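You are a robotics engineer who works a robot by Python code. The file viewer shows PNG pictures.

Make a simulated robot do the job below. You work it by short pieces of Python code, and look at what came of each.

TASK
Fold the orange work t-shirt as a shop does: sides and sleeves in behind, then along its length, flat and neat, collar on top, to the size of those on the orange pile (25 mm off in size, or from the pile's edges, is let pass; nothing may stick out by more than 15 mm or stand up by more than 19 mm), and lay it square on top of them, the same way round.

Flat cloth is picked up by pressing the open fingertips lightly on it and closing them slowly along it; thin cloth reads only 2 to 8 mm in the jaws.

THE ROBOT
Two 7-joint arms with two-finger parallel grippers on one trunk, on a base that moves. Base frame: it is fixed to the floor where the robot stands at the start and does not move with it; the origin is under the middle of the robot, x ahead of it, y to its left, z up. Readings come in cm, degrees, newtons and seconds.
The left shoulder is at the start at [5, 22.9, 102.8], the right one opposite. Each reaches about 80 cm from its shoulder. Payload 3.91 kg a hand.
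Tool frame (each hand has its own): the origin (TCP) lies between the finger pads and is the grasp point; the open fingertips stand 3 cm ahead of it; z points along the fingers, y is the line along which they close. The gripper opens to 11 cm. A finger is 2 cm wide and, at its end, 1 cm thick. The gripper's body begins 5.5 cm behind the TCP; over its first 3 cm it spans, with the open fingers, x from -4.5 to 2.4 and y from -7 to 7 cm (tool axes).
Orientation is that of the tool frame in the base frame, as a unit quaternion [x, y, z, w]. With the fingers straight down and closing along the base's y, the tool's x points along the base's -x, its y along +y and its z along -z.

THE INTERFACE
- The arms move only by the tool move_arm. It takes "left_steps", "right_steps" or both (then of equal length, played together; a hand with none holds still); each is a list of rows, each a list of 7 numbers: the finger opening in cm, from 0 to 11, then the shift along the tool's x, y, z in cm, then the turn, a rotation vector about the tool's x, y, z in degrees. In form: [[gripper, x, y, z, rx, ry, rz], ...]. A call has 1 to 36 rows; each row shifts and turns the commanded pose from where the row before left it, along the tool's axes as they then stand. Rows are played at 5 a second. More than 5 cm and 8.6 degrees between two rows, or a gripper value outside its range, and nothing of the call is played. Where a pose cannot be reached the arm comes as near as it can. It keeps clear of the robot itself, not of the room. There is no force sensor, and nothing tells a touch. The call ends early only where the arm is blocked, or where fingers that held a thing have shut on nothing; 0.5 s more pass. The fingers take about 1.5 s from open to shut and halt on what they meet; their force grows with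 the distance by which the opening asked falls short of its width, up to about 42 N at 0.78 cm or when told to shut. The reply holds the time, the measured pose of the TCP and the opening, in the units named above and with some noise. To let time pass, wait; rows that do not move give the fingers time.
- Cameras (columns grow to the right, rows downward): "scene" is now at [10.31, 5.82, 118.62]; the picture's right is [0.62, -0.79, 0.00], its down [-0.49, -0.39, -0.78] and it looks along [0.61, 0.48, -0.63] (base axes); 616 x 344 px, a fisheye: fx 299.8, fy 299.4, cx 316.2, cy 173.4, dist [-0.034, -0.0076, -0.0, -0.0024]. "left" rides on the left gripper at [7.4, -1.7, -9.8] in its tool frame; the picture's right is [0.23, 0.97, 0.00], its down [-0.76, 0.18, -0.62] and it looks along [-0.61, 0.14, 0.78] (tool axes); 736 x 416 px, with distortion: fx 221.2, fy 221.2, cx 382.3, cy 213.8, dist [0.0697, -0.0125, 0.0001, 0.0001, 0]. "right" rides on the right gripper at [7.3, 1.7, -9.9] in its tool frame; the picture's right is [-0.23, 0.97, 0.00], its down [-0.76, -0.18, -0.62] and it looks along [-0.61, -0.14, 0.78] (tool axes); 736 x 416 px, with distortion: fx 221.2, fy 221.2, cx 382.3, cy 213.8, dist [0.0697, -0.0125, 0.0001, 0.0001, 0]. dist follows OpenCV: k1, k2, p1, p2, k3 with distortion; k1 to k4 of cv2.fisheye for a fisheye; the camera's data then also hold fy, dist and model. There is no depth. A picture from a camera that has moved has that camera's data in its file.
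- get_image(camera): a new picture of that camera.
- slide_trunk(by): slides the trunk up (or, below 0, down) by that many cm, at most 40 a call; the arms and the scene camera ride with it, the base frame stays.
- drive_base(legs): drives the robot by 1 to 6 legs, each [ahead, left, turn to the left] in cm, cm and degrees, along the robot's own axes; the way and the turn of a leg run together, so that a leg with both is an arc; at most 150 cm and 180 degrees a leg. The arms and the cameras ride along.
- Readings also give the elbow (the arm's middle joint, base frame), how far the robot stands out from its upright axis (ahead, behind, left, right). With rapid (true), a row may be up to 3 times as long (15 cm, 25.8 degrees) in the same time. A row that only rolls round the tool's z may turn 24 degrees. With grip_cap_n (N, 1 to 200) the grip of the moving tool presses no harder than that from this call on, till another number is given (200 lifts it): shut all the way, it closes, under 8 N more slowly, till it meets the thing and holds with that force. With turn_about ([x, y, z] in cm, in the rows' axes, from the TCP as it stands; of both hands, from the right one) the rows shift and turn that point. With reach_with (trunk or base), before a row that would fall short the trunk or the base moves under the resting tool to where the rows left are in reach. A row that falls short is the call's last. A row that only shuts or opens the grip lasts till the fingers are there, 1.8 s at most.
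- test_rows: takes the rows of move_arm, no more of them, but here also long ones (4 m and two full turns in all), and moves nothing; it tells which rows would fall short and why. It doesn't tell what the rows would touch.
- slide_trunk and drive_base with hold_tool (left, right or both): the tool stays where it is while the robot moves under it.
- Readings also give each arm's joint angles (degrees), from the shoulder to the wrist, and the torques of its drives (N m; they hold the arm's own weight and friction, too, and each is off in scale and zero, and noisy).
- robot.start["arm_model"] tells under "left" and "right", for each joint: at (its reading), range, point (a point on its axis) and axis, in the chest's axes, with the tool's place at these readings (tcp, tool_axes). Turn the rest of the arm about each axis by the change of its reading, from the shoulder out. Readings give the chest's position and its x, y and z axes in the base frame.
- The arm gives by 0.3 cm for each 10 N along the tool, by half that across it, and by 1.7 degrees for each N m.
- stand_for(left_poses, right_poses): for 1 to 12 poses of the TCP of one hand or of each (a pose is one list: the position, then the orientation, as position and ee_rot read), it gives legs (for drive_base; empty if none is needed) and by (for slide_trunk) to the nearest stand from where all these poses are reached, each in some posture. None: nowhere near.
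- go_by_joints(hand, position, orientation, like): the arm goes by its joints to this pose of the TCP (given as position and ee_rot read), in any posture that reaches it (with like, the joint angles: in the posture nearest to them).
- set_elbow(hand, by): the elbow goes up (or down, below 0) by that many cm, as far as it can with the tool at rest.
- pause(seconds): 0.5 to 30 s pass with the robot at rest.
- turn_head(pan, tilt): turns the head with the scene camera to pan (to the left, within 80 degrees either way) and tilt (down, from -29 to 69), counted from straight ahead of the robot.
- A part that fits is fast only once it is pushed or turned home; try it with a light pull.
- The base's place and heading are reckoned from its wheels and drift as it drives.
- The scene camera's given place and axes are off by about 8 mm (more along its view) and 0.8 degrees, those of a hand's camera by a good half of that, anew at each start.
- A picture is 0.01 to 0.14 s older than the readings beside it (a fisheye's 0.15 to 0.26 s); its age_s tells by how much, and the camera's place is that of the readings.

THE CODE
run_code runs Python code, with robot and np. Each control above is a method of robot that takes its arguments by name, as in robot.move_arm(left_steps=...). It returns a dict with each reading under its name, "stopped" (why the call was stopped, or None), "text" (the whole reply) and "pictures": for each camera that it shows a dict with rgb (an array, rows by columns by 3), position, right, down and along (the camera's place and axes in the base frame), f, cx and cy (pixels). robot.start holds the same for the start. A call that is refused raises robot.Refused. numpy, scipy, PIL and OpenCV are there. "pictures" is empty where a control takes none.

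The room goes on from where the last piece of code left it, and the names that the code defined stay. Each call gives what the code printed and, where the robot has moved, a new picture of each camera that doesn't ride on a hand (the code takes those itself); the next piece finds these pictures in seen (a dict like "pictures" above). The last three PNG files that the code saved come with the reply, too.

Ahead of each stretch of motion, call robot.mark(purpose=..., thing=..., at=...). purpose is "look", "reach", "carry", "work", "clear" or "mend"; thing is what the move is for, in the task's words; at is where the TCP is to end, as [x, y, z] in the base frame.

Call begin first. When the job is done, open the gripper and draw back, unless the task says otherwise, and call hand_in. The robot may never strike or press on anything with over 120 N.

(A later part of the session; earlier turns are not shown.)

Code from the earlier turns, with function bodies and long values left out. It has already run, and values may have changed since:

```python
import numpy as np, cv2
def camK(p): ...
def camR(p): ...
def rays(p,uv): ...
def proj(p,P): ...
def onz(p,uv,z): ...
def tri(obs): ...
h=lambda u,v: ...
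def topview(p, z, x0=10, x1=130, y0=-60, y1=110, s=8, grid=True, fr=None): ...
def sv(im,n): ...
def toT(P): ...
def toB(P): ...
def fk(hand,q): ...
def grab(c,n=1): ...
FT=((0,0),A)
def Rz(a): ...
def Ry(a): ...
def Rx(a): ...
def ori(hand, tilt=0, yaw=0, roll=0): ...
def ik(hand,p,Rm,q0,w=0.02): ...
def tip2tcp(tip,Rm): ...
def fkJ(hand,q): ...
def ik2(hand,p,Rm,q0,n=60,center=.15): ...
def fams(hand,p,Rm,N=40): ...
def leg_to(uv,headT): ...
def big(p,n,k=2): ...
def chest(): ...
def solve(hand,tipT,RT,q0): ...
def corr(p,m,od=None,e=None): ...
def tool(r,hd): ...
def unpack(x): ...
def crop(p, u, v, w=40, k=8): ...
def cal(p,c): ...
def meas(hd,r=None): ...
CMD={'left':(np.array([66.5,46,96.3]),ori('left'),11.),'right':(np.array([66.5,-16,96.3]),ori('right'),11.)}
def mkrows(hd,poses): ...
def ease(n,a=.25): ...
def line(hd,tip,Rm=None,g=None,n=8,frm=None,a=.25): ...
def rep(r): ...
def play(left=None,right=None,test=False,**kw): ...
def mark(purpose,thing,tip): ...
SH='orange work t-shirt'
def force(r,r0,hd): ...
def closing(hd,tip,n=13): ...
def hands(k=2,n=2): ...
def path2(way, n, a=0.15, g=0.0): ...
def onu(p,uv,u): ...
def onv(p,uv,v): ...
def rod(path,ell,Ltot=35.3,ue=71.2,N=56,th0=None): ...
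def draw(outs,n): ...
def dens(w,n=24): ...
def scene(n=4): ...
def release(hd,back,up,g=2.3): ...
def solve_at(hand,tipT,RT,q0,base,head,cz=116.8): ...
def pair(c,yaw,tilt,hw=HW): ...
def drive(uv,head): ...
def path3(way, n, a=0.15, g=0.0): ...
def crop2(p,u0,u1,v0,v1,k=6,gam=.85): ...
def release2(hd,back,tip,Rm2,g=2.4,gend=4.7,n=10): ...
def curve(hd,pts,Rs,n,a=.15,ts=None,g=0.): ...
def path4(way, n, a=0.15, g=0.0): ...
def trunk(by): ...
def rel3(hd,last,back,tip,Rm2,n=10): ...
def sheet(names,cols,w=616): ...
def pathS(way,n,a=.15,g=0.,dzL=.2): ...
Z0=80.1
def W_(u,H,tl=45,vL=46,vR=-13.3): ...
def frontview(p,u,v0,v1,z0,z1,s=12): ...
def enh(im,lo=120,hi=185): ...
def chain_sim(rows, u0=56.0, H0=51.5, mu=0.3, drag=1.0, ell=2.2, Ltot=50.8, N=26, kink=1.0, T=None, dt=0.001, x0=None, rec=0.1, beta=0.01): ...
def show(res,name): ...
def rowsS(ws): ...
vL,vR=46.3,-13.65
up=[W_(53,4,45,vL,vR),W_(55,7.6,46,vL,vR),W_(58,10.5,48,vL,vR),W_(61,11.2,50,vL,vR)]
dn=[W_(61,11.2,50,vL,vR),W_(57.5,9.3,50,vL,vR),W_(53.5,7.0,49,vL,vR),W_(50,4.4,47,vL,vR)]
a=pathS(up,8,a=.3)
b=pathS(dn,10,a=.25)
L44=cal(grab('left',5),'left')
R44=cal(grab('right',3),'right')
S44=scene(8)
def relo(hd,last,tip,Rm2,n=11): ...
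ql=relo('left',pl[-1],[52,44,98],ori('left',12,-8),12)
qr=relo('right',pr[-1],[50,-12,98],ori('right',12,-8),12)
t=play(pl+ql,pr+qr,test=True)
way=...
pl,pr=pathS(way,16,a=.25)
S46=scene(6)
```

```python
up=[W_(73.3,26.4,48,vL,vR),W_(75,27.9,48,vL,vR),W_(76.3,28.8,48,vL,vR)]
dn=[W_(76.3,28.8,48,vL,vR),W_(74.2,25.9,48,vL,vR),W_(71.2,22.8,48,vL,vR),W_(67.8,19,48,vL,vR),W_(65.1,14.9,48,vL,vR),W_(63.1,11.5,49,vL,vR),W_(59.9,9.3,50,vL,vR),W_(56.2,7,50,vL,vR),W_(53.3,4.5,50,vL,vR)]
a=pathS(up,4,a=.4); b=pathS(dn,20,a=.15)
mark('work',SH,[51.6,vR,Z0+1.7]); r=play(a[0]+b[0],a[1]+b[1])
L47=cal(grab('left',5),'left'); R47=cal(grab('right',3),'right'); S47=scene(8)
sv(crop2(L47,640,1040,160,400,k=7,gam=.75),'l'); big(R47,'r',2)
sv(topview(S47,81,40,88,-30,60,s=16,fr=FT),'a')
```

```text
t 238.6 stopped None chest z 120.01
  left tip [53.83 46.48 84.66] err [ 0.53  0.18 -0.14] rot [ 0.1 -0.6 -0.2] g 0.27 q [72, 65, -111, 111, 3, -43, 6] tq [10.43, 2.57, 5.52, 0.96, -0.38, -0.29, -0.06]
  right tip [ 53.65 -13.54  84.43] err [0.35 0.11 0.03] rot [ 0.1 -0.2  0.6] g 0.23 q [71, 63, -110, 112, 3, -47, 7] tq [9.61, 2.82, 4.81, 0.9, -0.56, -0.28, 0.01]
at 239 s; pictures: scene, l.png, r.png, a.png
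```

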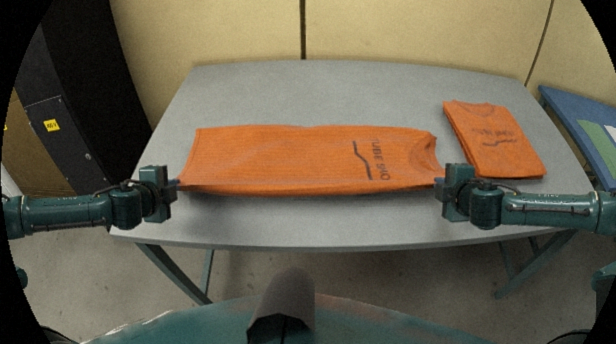

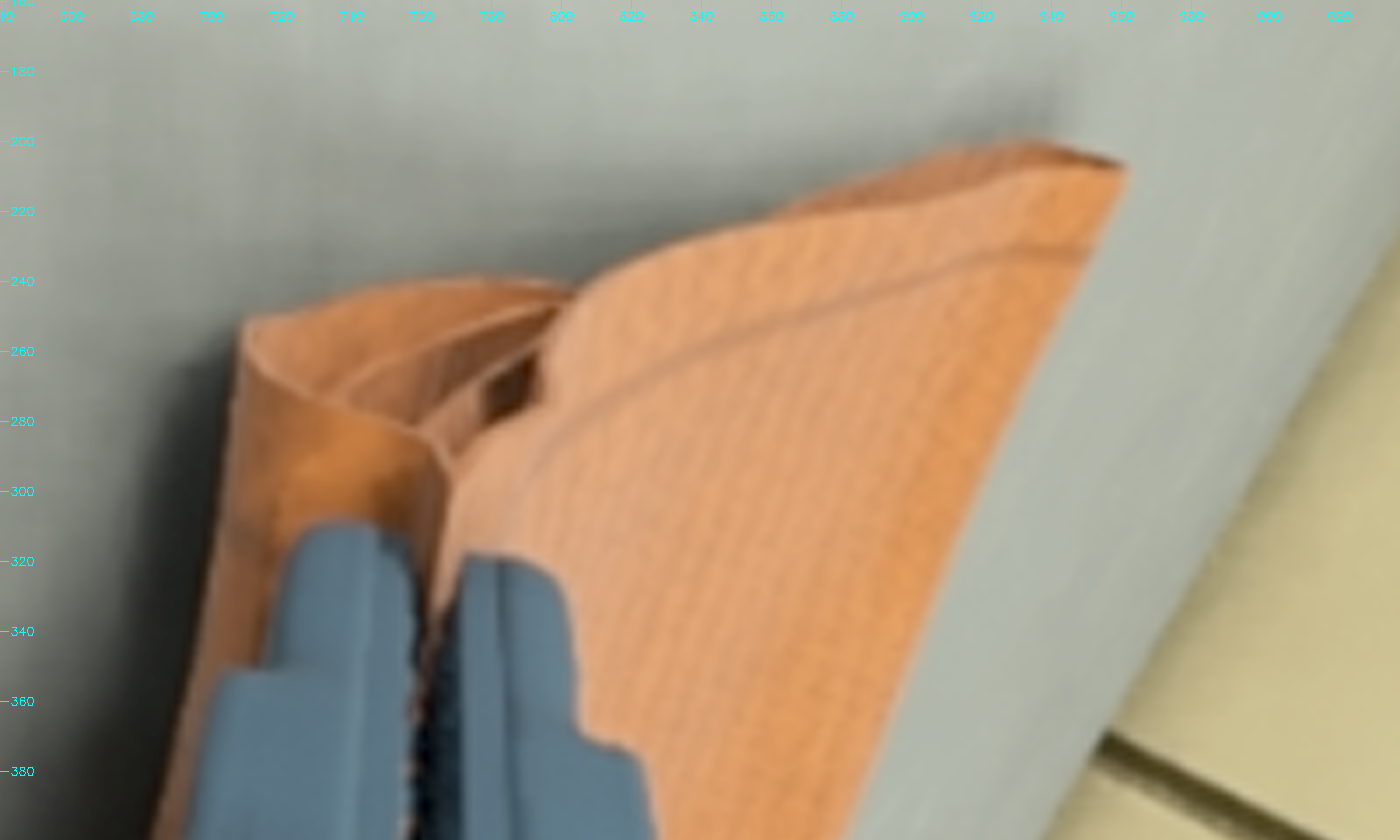

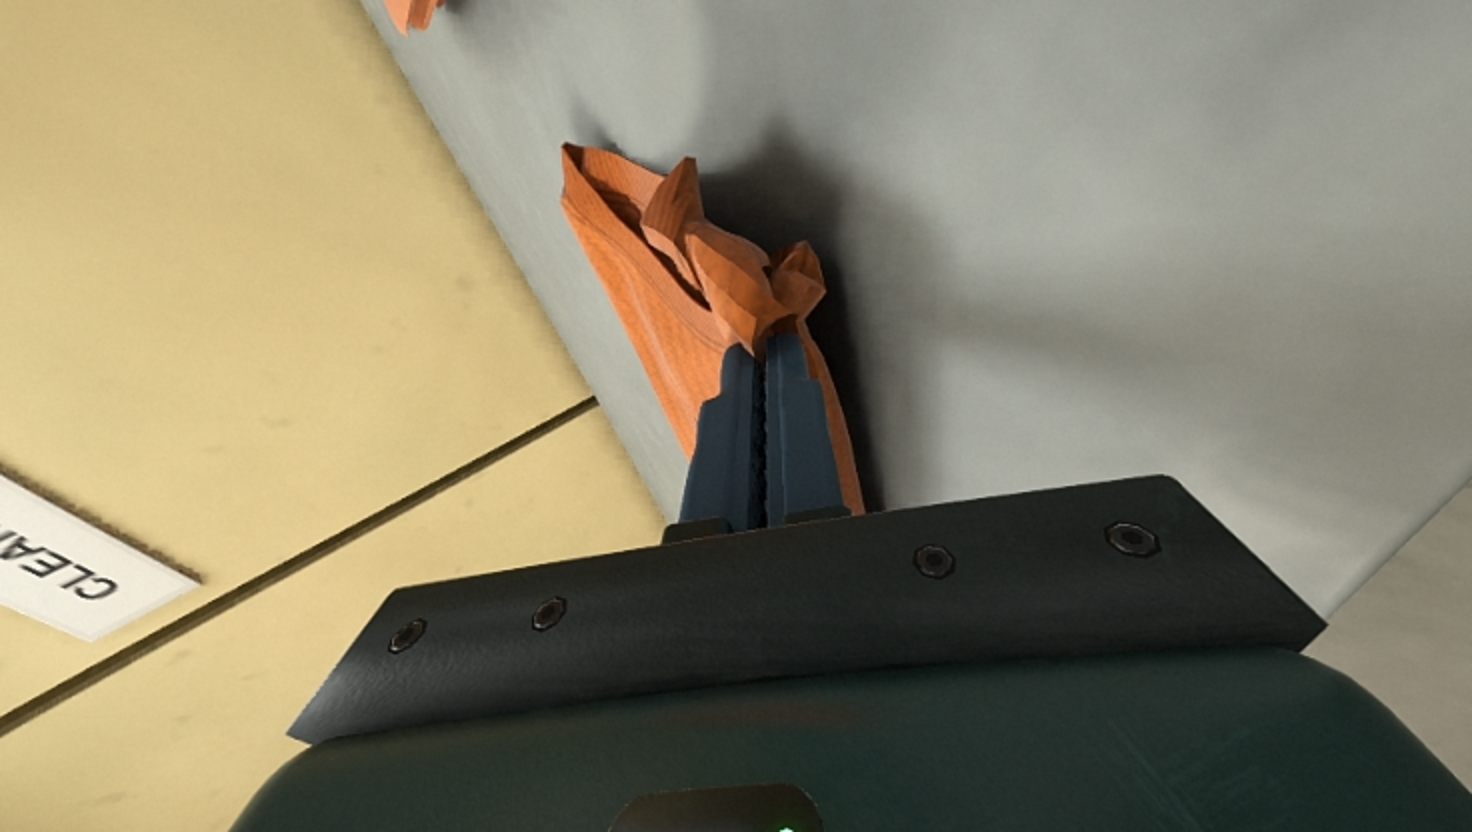

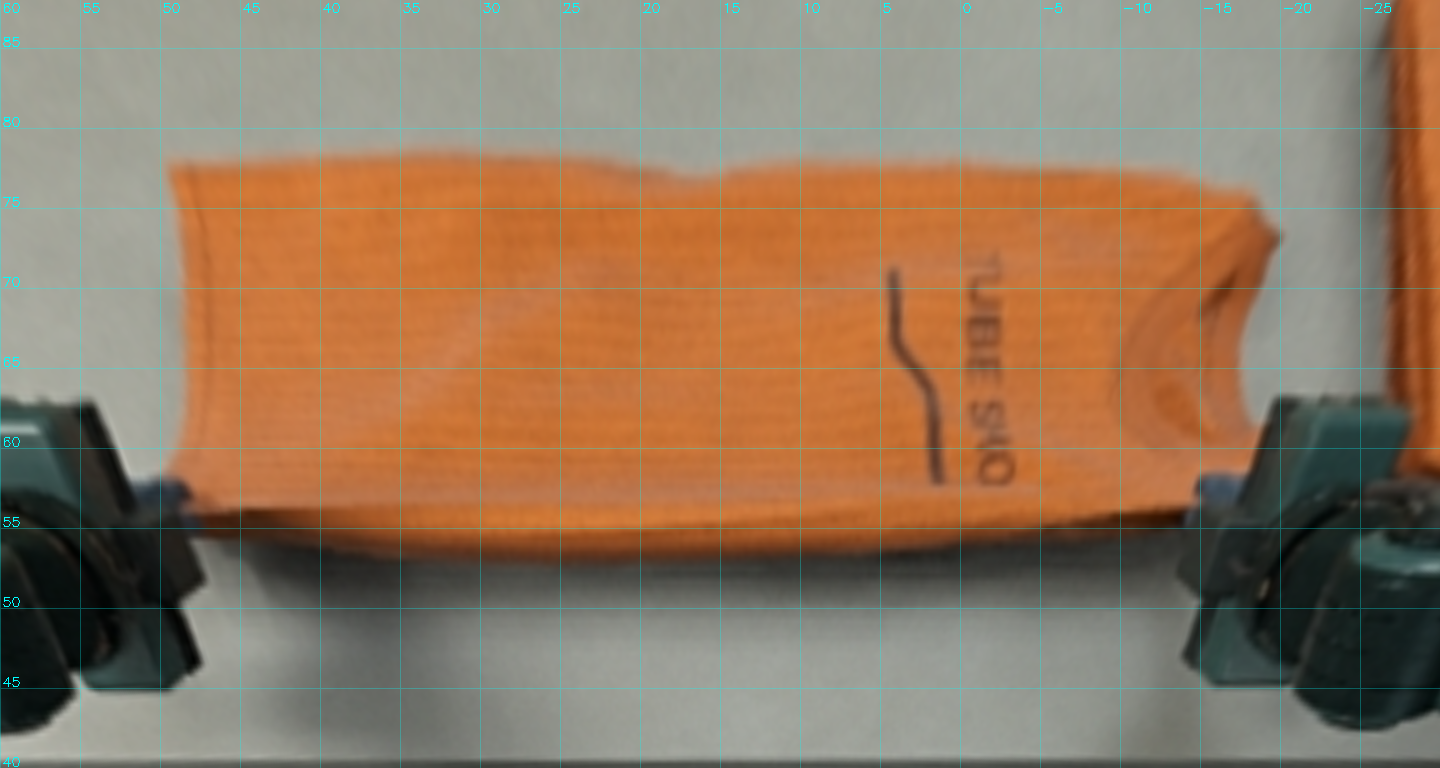

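```python
way=[[53.3,53.3,vL,vR,Z0+4.5,50],[52.5,51.6,vL,vR,Z0+3.0,54],[52.0,50.3,vL,vR,Z0+1.7,58]]
pl,pr=pathS(way,7,a=.3)
mark('work',SH,pr[-1][0]); r=play(pl,pr); L48,R48=hands(2,2); S48=scene(8); sv(topview(S48,81,40,88,-30,60,s=16,fr=FT),'a')
```

```text
t 240.5 stopped None chest z 120.01
  left tip [52.6  46.47 81.86] err [ 0.6   0.17 -0.14] rot [ 0.3 -0.5 -0.4] g 0.27 q [60, 65, -108, 108, -21, -44, 22] tq [9.45, 3.1, 4.98, 1.12, -0.35, -0.44, -0.03]
  right tip [ 50.67 -13.54  81.56] err [ 0.37  0.11 -0.04] rot [-0.3 -0.5  0.3] g 0.23 q [59, 62, -109, 112, -20, -55, 22] tq [7.95, 4.53, 4.04, 1.51, -0.61, -0.51, 0.04]
at 241 s; pictures: scene, l.png, r.png, a.png
```

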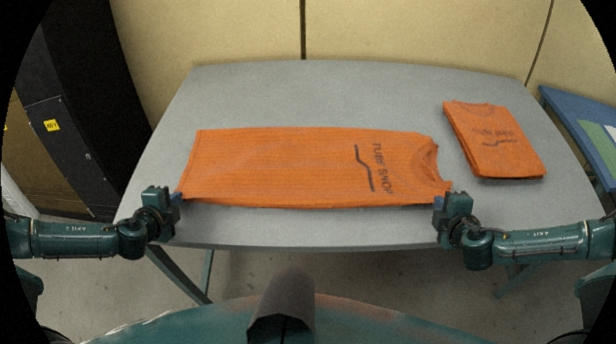

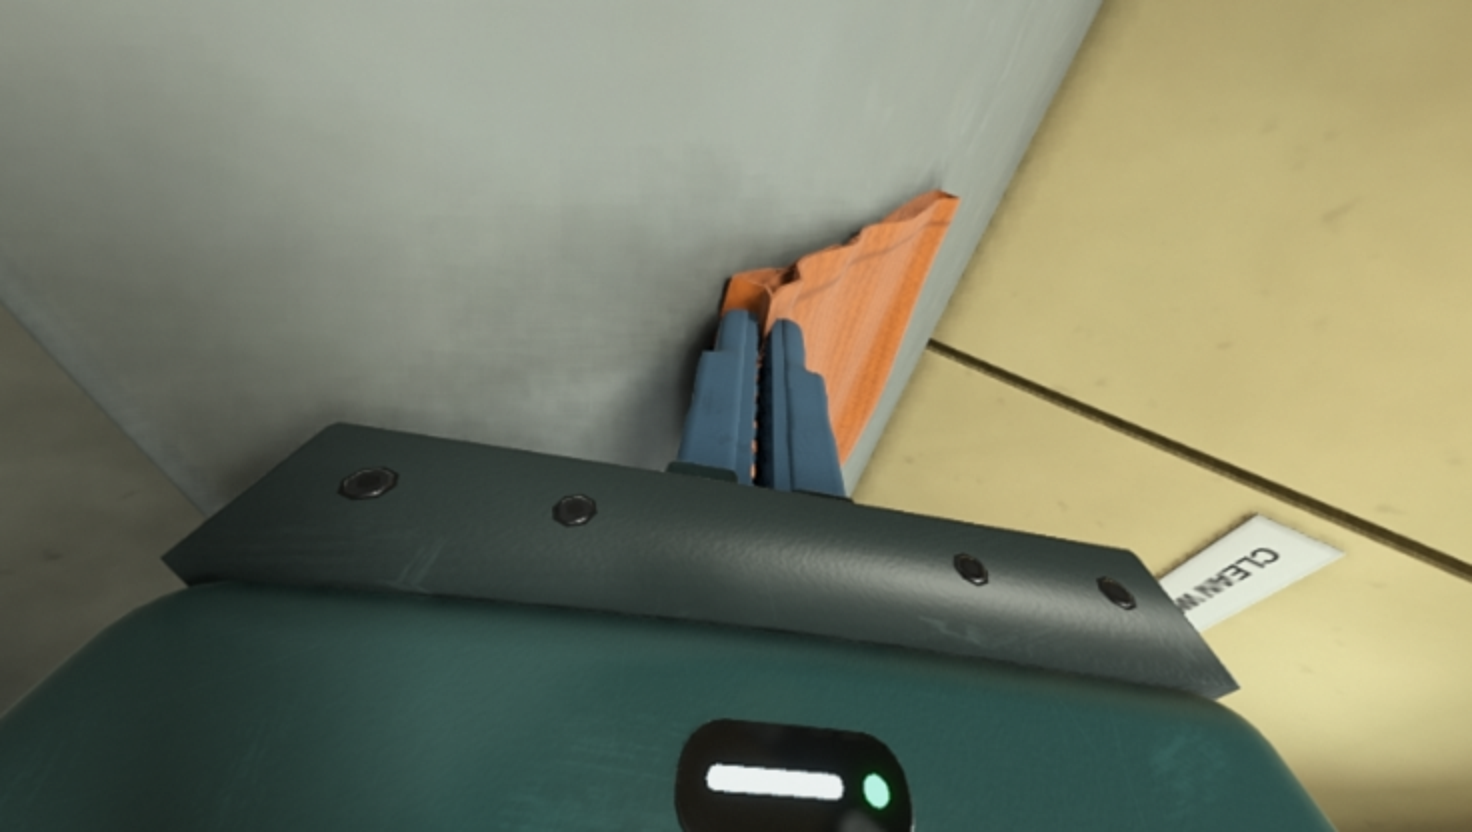

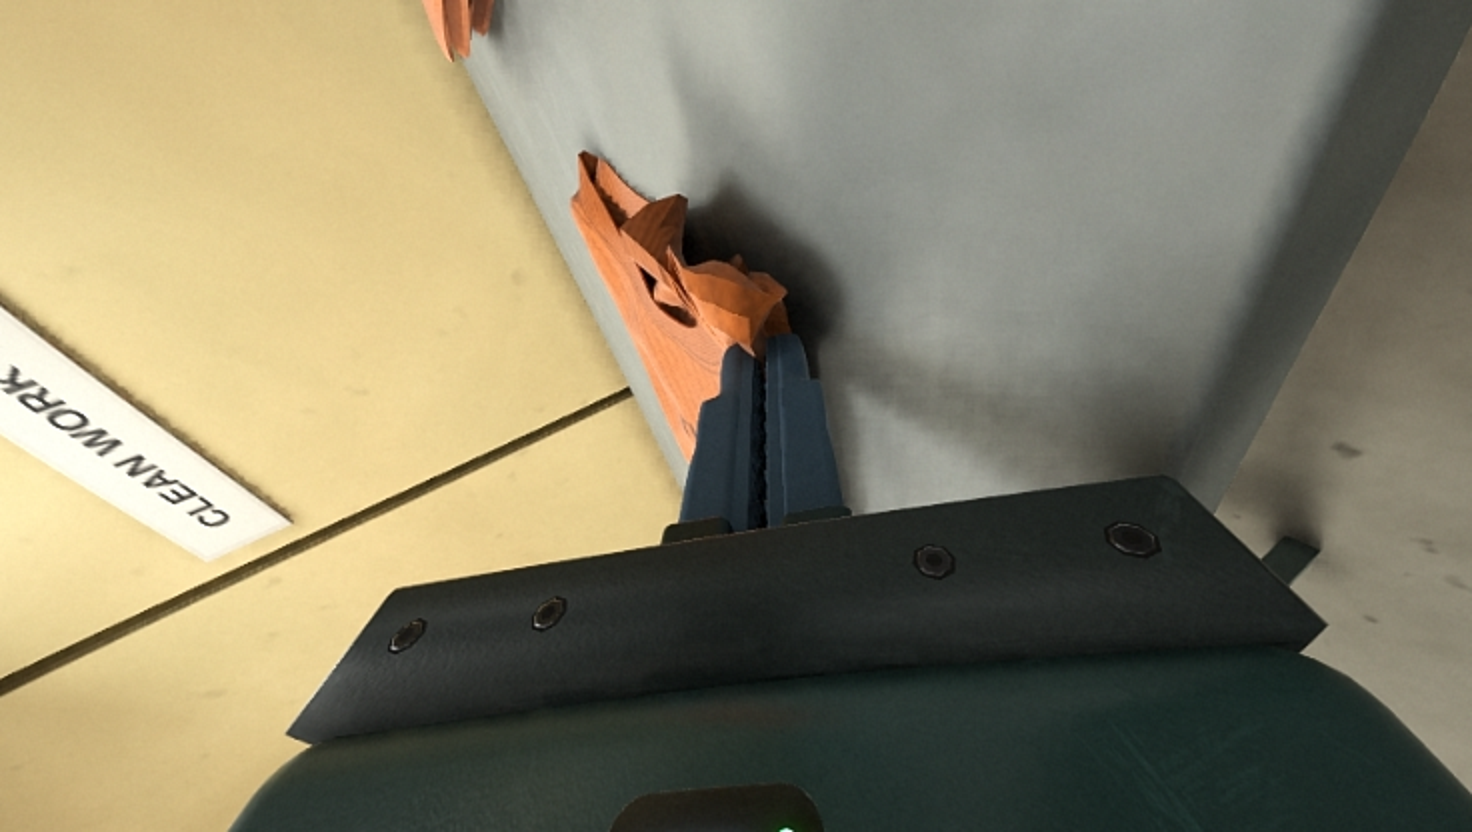

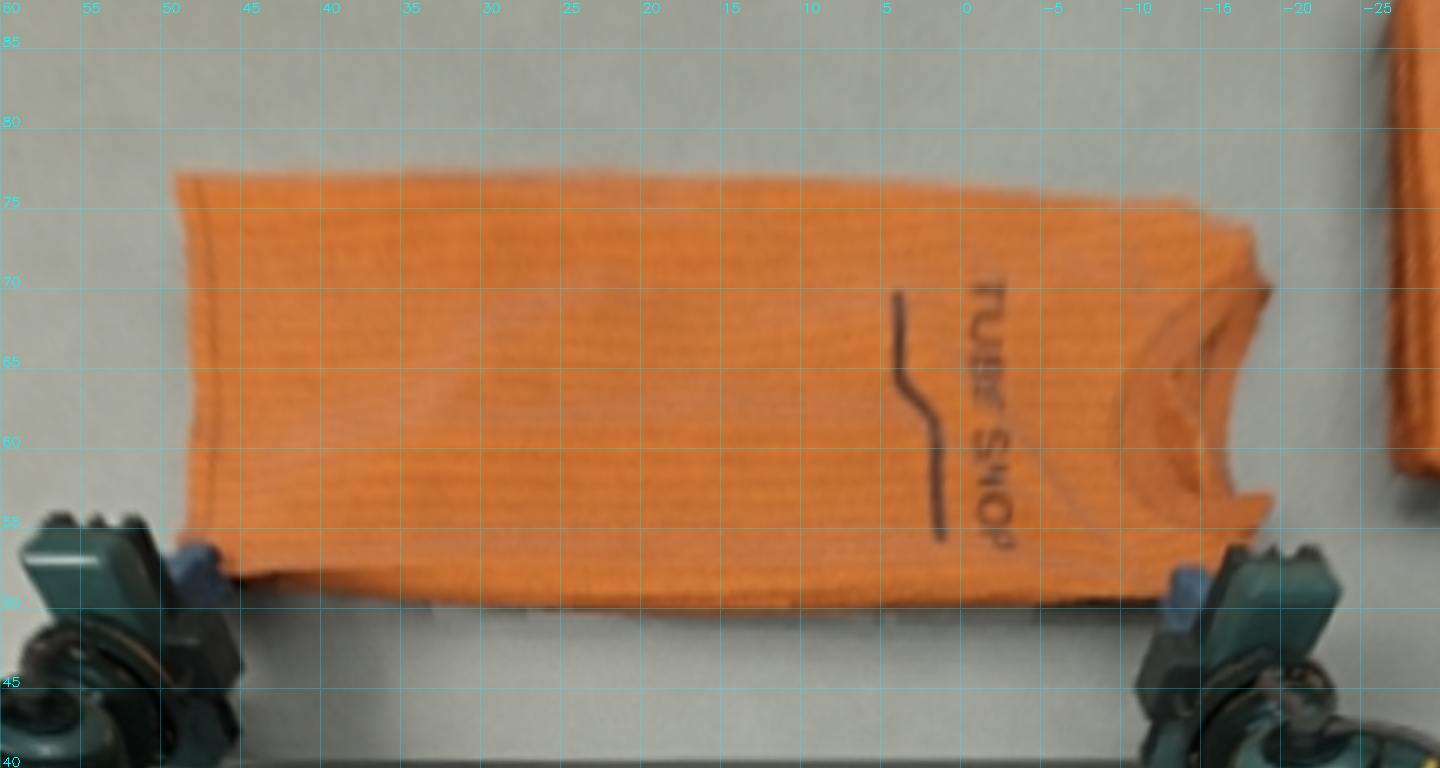

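```python
ql=relo('left',CMD['left'],[56,41,97],ori('left',10,-10),12); qr=relo('right',CMD['right'],[54,-12,97],ori('right',10,-10),12)
t=play(ql,qr,test=True)
if 'every row' in t['text']:
    mark('clear',SH,qr[-1][0]); r=play(ql,qr); L49,R49=hands(2,4); S49=scene(8); sv(topview(S49,81,40,88,-30,60,s=16,fr=FT),'a')
```

```text
every row is in reach
t 244.8 stopped None chest z 120.04
  left tip [56.4  41.14 96.91] err [ 0.4   0.14 -0.09] rot [-0.1 -0.6 -0.4] g 4.65 q [100, 47, -107, 90, 91, -71, -58] tq [14.97, -1.59, 6.34, -1.26, -0.05, 0.11, 0.03]
  right tip [ 54.27 -11.83  97.02] err [0.27 0.17 0.02] rot [-0.1 -0.5  0.2] g 4.81 q [95, 51, -100, 96, 84, -78, -34] tq [12.22, -0.21, 6.12, -0.61, -0.29, -0.06, 0.1]
at 245 s; pictures: scene, l.png, r.png, a.png
```

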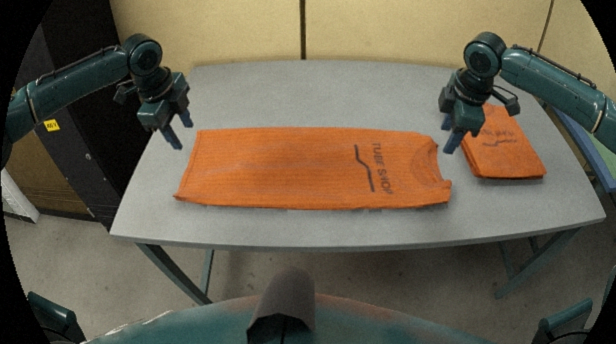

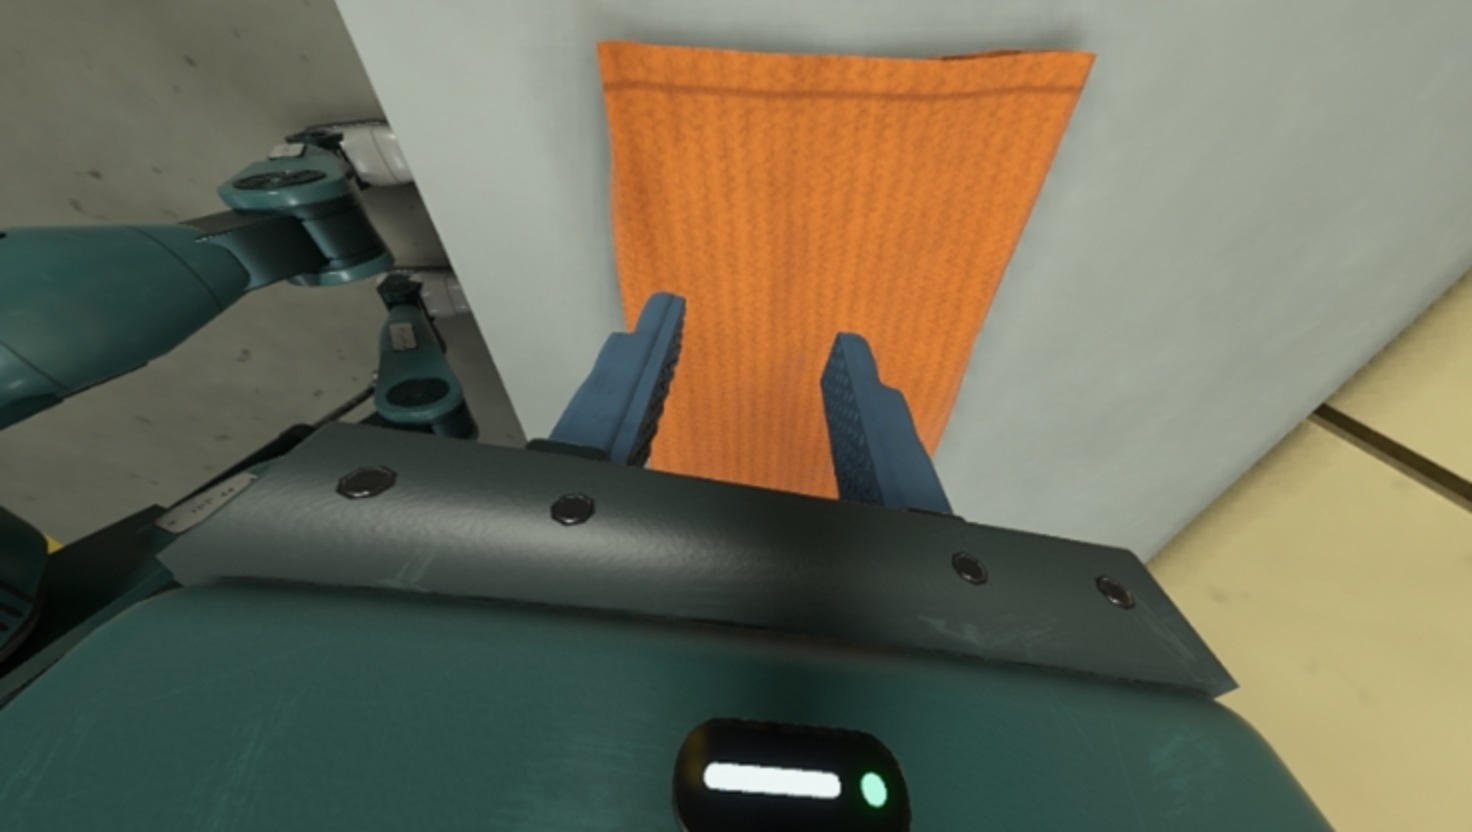

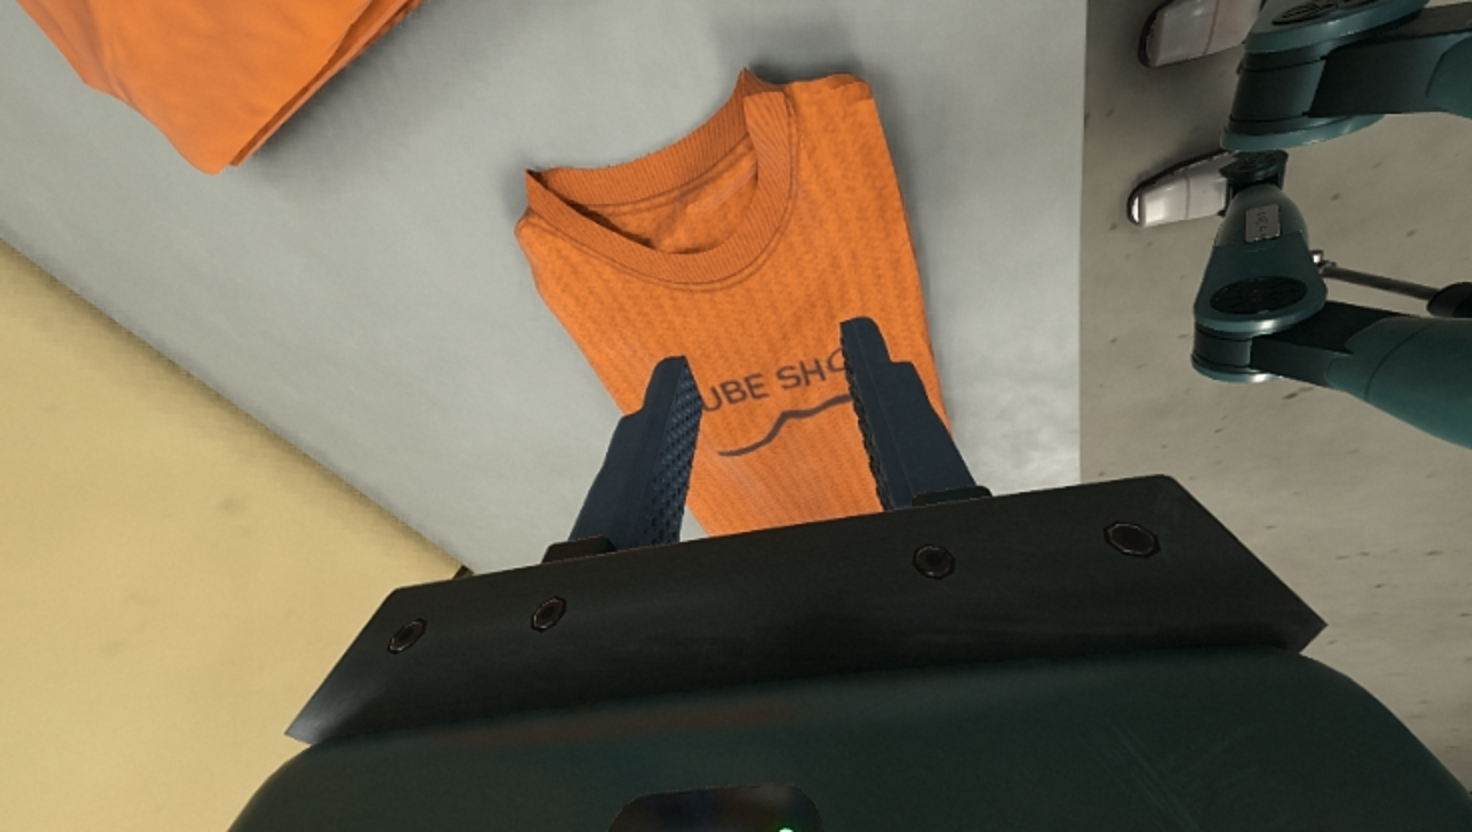

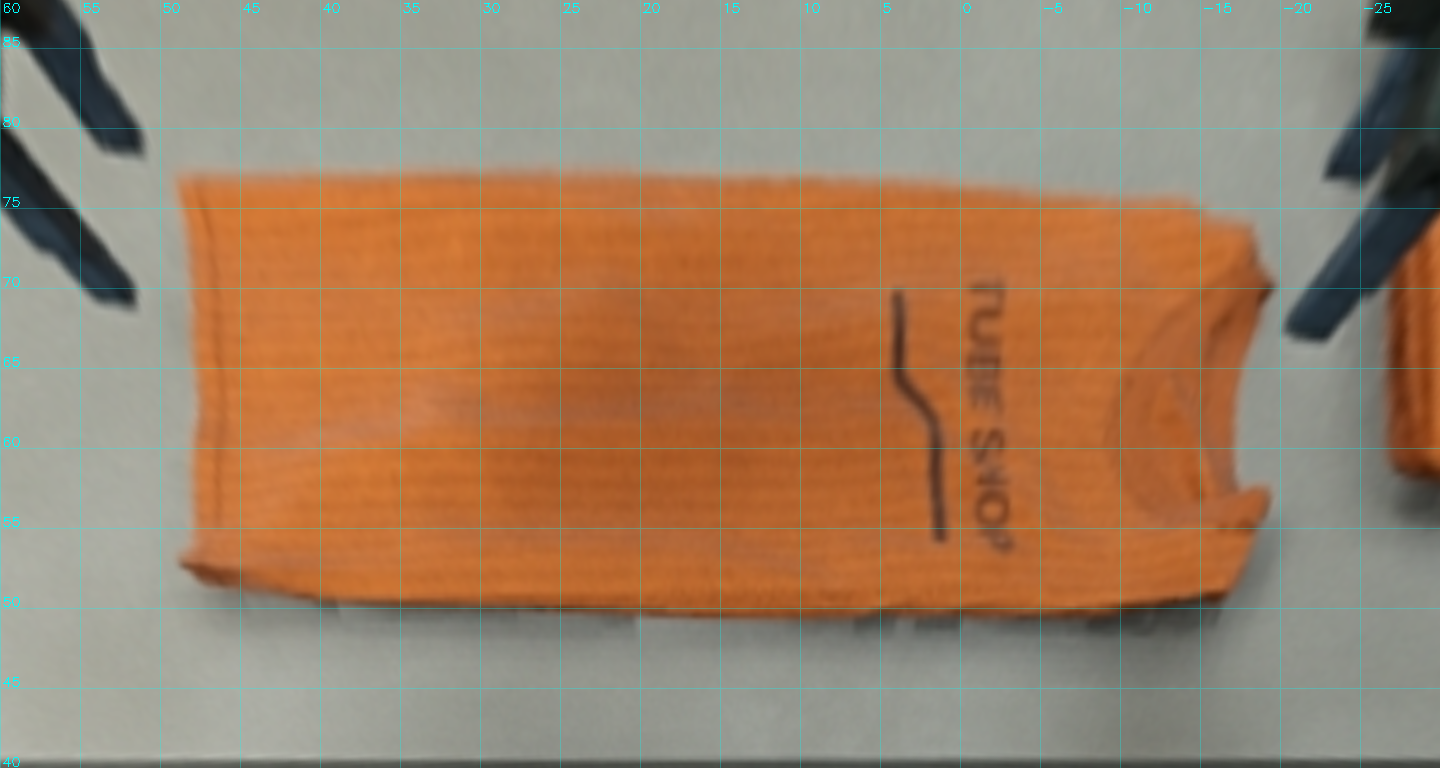

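```python
S49=scene(12)
sv(crop2(S49,700,930,240,430,k=10,gam=.75),'s'); sv(crop2(R49,490,960,40,480,k=5,gam=.8),'r'); sv(crop2(S49,330,480,240,430,k=10,gam=.75),'a')
```

```text
at 245 s; pictures: s.png, r.png, a.png
```

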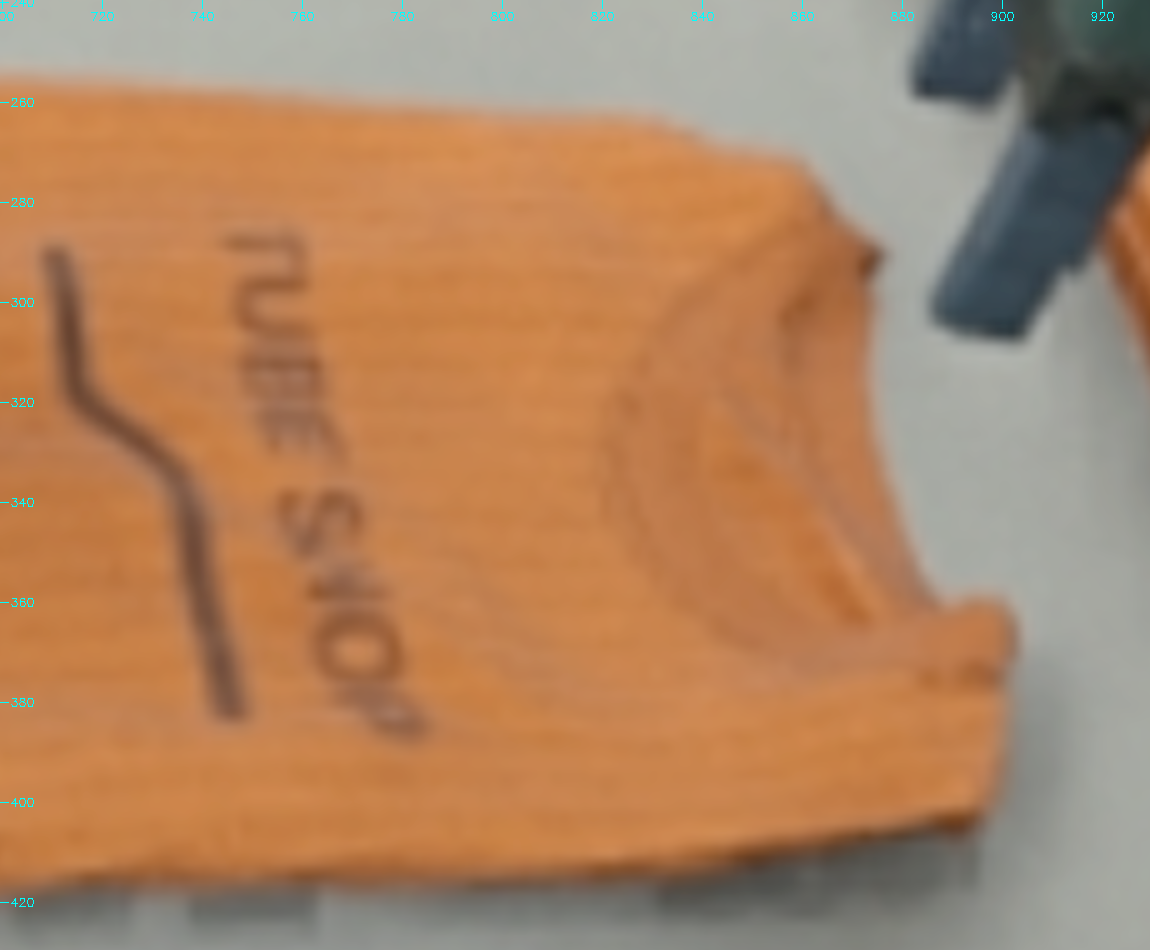

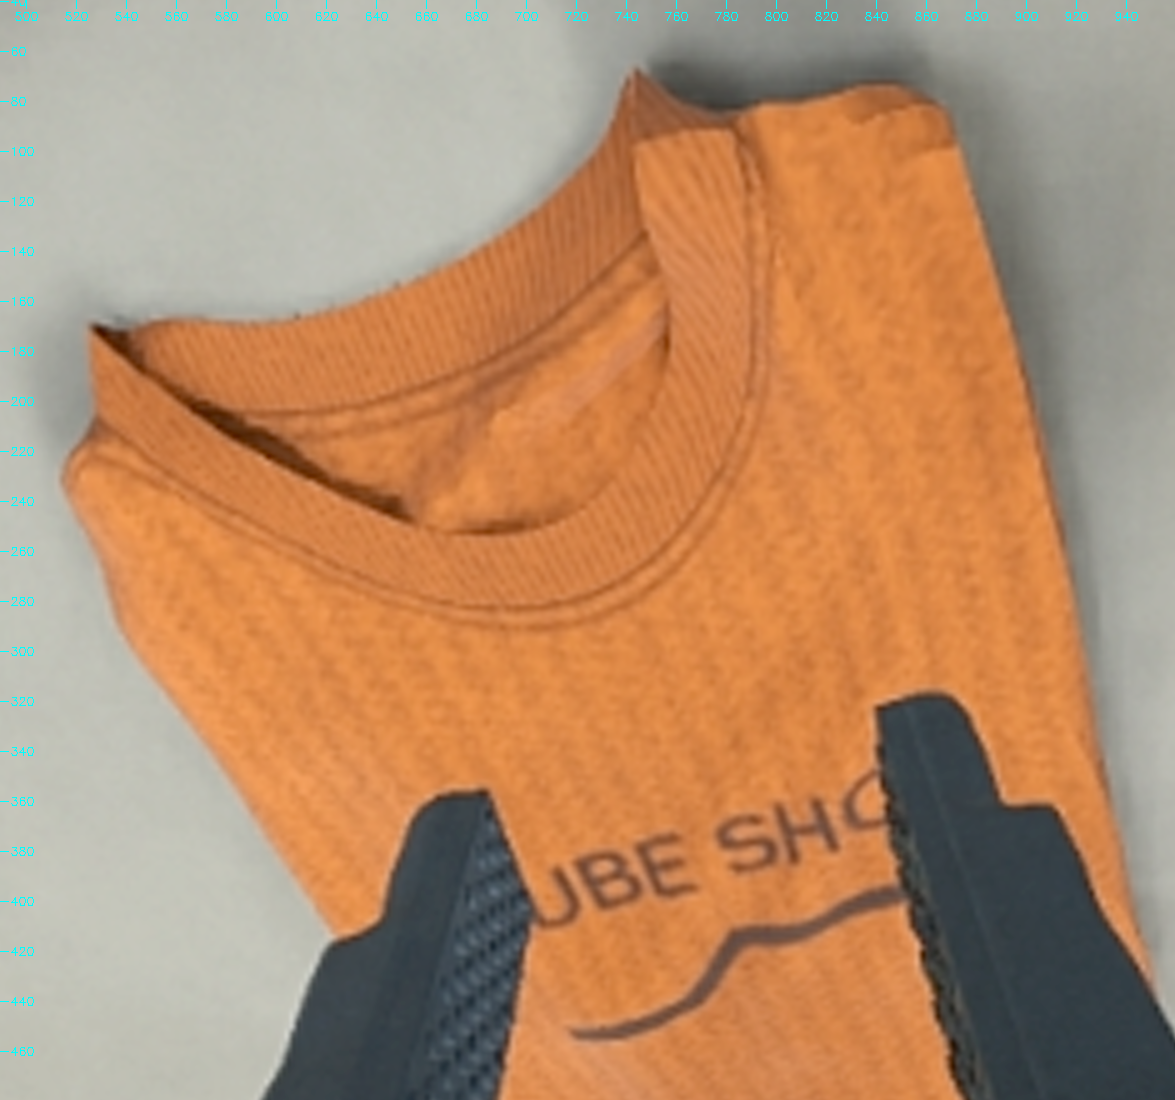

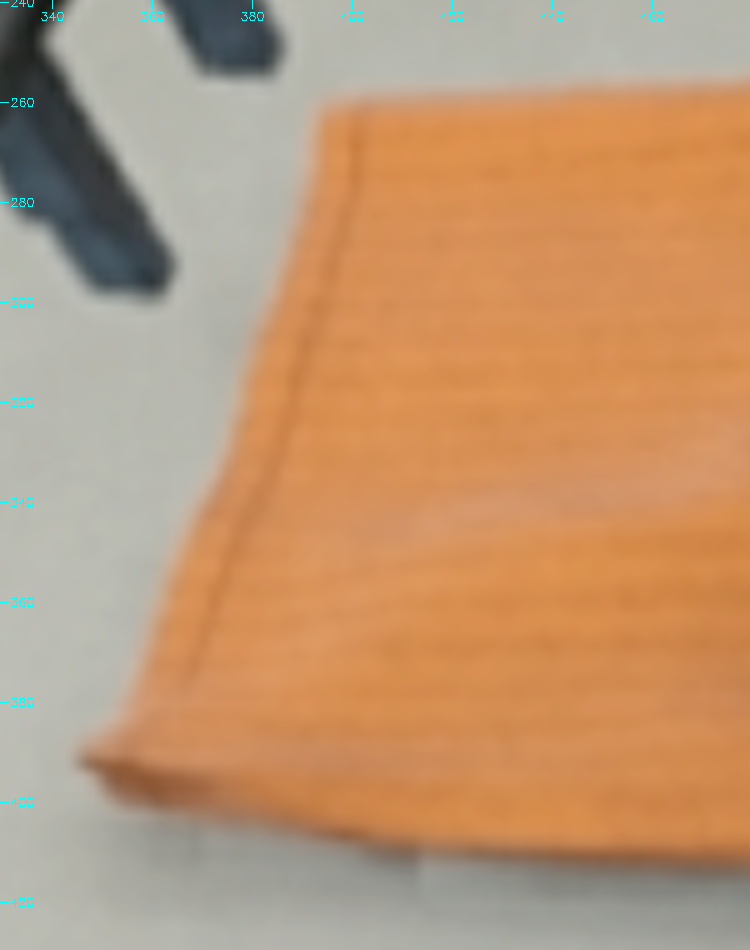

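```python
for nm,a,b in [('far ctip',(876,290),(526,169)),('near collar top',(898,360),(743,97)),('near ctip',(903,368),(744,67)),('near neck',(898,375),(782,91)),('near shoulder',(897,401),(868,85)),('far shoulder',(859,272),(514,228)),('neckline',(821,335),(700,291)),('logo end',(710,289),(717,452)),('logo kink',(716,319),(766,440)),('logo kink2',(736,336),(787,413))]:
    X,e=tri([(S49,h(*a)),(R49,h(*b))]); print(nm,toT(X),e)
for nm,a,b in [('near hem',(345,391),(597,42)),('far hem',(394,261),(1096,55))]:
    X,e=tri([(S49,h(*a)),(L49,h(*b))]); print(nm,toT(X),e)
def sweep(ps,u0,u1,v0,v1,zs,s=8,win=2.0,hp=.9,lp=.18):
    sc=[]
    for z in zs:
        ims=[]
        for p in ps:
            t=topview(p,z,u0,u1,v0,v1,s=s,grid=False,fr=FT).astype(np.float32); ok=((t[...,0]-t[...,2])>25).astype(np.float32)
            g=np.log(t[...,0]+t[...,1]+5); G=lambda a,w: cv2.GaussianBlur(a,(0,0),w*s)
            ok=cv2.erode(ok,np.ones((5,5))); d=(G(g*ok,lp)/(G(ok,lp)+1e-3)-G(g*ok,hp)/(G(ok,hp)+1e-3))*ok; ims.append((d,ok))
        num=0;den=0
        for i in range(len(ims)):
            for j in range(i):
                (a,oa),(b,ob)=ims[i],ims[j]; o=oa*ob; w=G(o,win/2); c=G(a*b*o,win/2)/np.sqrt(G(a*a*o,win/2)*G(b*b*o,win/2)+1e-12); w=np.clip((w-.3)/.5,0,1); num=num+c*w; den=den+w
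        sc.append(num/np.maximum(den,1))
    sc=np.array(sc); return np.array(zs)[sc.argmax(0)],sc.max(0)
def hshow(Z,C,u0,u1,v0,v1,zlo,zhi,thr=.5,k=3,s=8):
    im=cv2.applyColorMap(np.clip((Z-zlo)/(zhi-zlo)*255,0,255).astype(np.uint8),cv2.COLORMAP_JET)[...,::-1].copy(); im[C<thr]=60
    im=cv2.resize(im,None,fx=k,fy=k,interpolation=cv2.INTER_NEAREST)
    for u in np.arange(np.ceil(u0/2.5)*2.5+0,u1,2.5):
        for v in np.arange(np.ceil(v0/2.5)*2.5,v1,2.5):
            i=min(int((u1-u)*s),Z.shape[0]-1); j=min(int((v1-v)*s),Z.shape[1]-1)
            if C[i,j]>=thr: cv2.putText(im,f'{Z[i,j]-80:.1f}',(j*k-12,i*k+4),0,.42,(0,0,0),1)
    for u in range(int(np.ceil(u0/5)*5),int(u1),5): cv2.putText(im,str(u),(0,int((u1-u)*s*k)+4),0,.45,(255,255,255),1)
    for v in range(int(np.ceil(v0/5)*5),int(v1),5): cv2.putText(im,str(v),(int((v1-v)*s*k)-8,12),0,.45,(255,255,255),1)
    return im
zs=np.arange(79.5,84.5,.1)
Z,C=sweep([S49,R49],46,80,-22,22,zs,win=2.6); a=hshow(Z,C,46,80,-22,22,80,84)
Z,C=sweep([S49,L49],46,80,22,52,zs,win=2.6); b=hshow(Z,C,46,80,22,52,80,84)
sv(np.hstack([b,a]),'a')
```

```text
far ctip [ 70.45 -20.05  80.33] [0.26, 0.26]
near collar top [ 55.73 -18.1   82.64] [0.34, 0.34]
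near ctip [ 55.44 -19.12  81.5 ] [0.3, 0.3]
near neck [ 53.9  -17.65  82.15] [0.24, 0.24]
near shoulder [ 50.08 -16.32  82.22] [0.21, 0.21]
far shoulder [ 72.93 -17.75  81.46] [0.2, 0.2]
neckline [63.33 -9.91 79.61] [0.39, 0.39]
logo end [69.04  3.98 81.31] [0.26, 0.26]
logo kink [63.94  3.72 81.2 ] [0.12, 0.12]
logo kink2 [61.16  1.52 81.09] [0.15, 0.15]
near hem [51.64 47.68 82.61] [0.09, 0.09]
far hem [75.74 48.12 82.19] [0.33, 0.33]
at 245 s; pictures: a.png
```

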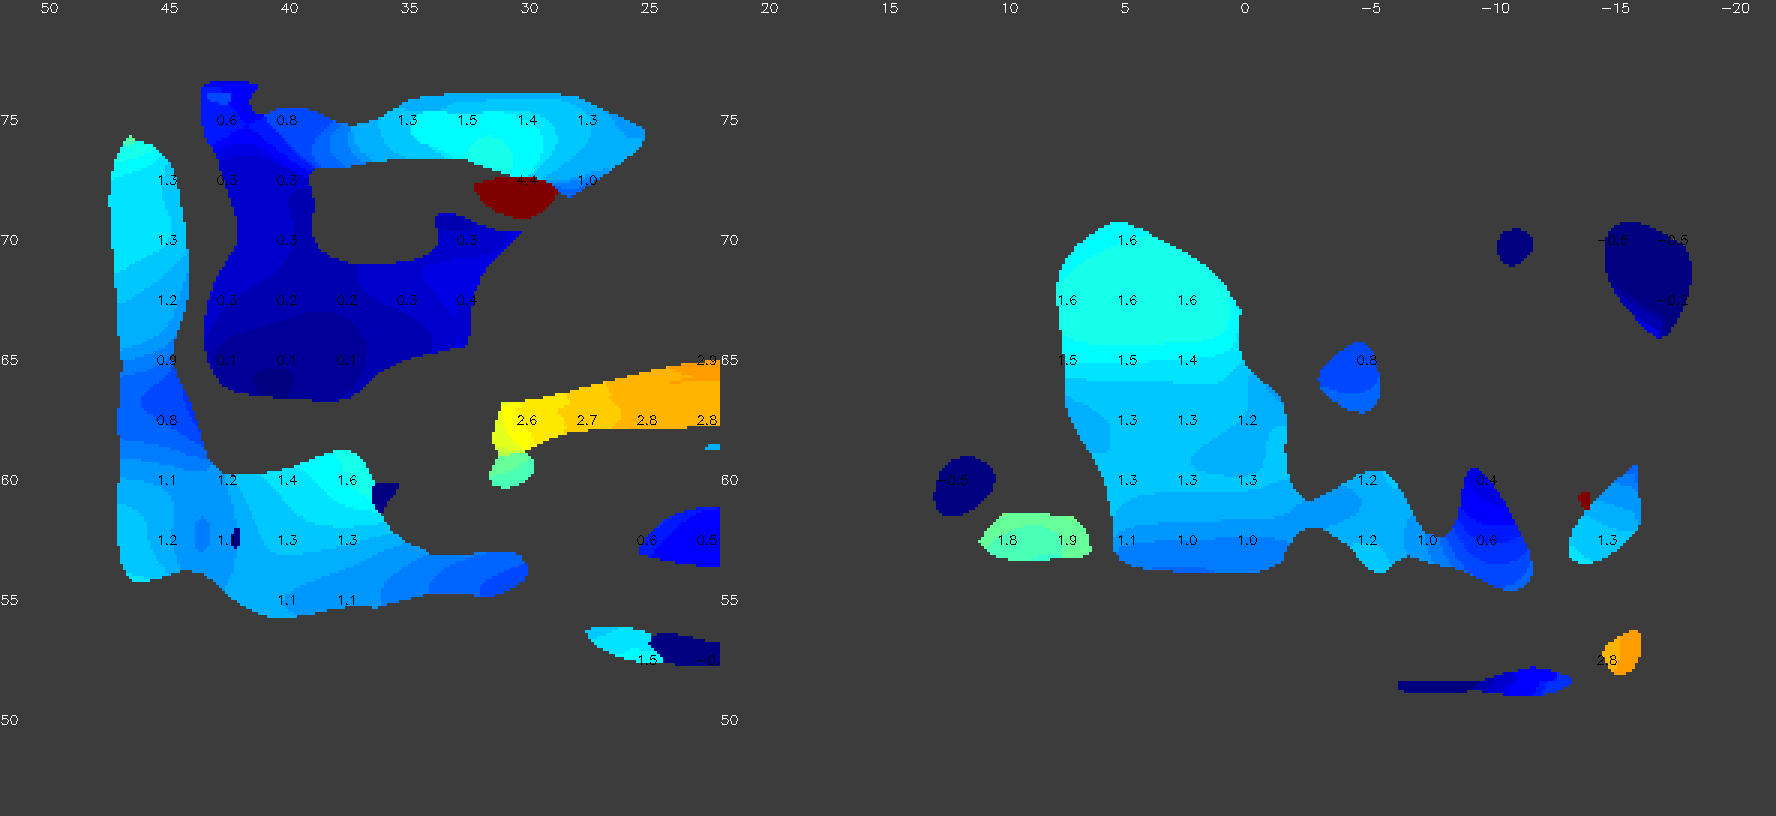

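```python
def hp(c,yaw,tilt,hw,roll):
    return [(np.array(c,float)+Rz(yaw)@[0,hw*s,0],ori(hd,tilt,yaw,-s*roll)) for hd,s in (('left',1),('right',-1))]
a=hp([50,15,95],0,0,6,6); print('left finger dir',a[0][1][:,2],'right',a[1][1][:,2])
for yaw in (0,-45,-65):
  for hw,roll in ((5.85,0),(5.85,5),(5.85,10),(6.5,5),(7,0)):
    (tl,Rl),(tr,Rr)=hp([48,15,97],yaw,0,hw,roll)
    pl=line('left',tl,Rl,n=12); pr=line('right',tr,Rr,n=12); print(yaw,hw,roll,end=': ')
    t=robot.test_rows(left_steps=mkrows('left',pl),right_steps=mkrows('right',pr)); print(t['text'][:260])
```

```text
left finger dir [ 0.   -0.1  -0.99] right [ 0.    0.1  -0.99]
0 5.85 0: every row is in reach
0 5.85 5: every row is in reach
0 5.85 10: every row is in reach
0 6.5 5: every row is in reach
0 7 0: every row is in reach
-45 5.85 0: every row is in reach
-45 5.85 5: every row is in reach
-45 5.85 10: every row is in reach
-45 6.5 5: every row is in reach
-45 7 0: every row is in reach
-65 5.85 0: every row is in reach
-65 5.85 5: every row is in reach
-65 5.85 10: every row is in reach
-65 6.5 5: every row is in reach
-65 7 0: every row is in reach
at 245 s; pictures: scene
```

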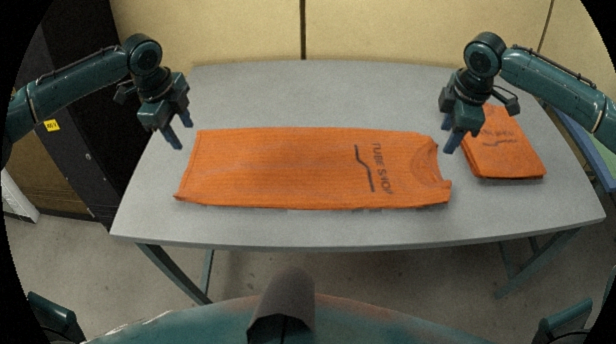

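```python
for yaw,hw,roll in ((0,5.2,0),(0,4.6,0),(0,4,0),(0,2,0),(-65,5.2,0),(-90,5.85,0),(-90,5.85,6),(-80,5.85,6)):
    (tl,Rl),(tr,Rr)=hp([48,15,97],yaw,0,hw,roll)
    pl=line('left',tl,Rl,n=12); pr=line('right',tr,Rr,n=12); print(yaw,hw,roll,end=': ')
    t=robot.test_rows(left_steps=mkrows('left',pl),right_steps=mkrows('right',pr)); print(t['text'][:330])
```

```text
0 5.2 0: every row is in reach
0 4.6 0: every row is in reach
0 4 0: every row is in reach
0 2 0: left hand would fall short: row 11 (row 11: the arm would meet the other arm; short by 1.4 cm and 1.0 degrees; another posture of the arm reaches the last pose; with reach_with the robot looks for a place from which the rows are in reach)
right hand would fall short: row 11 (row 11: the arm would meet the other arm; short by 0.7
-65 5.2 0: every row is in reach
-90 5.85 0: every row is in reach
-90 5.85 6: every row is in reach
-80 5.85 6: every row is in reach
at 245 s; pictures: scene
```

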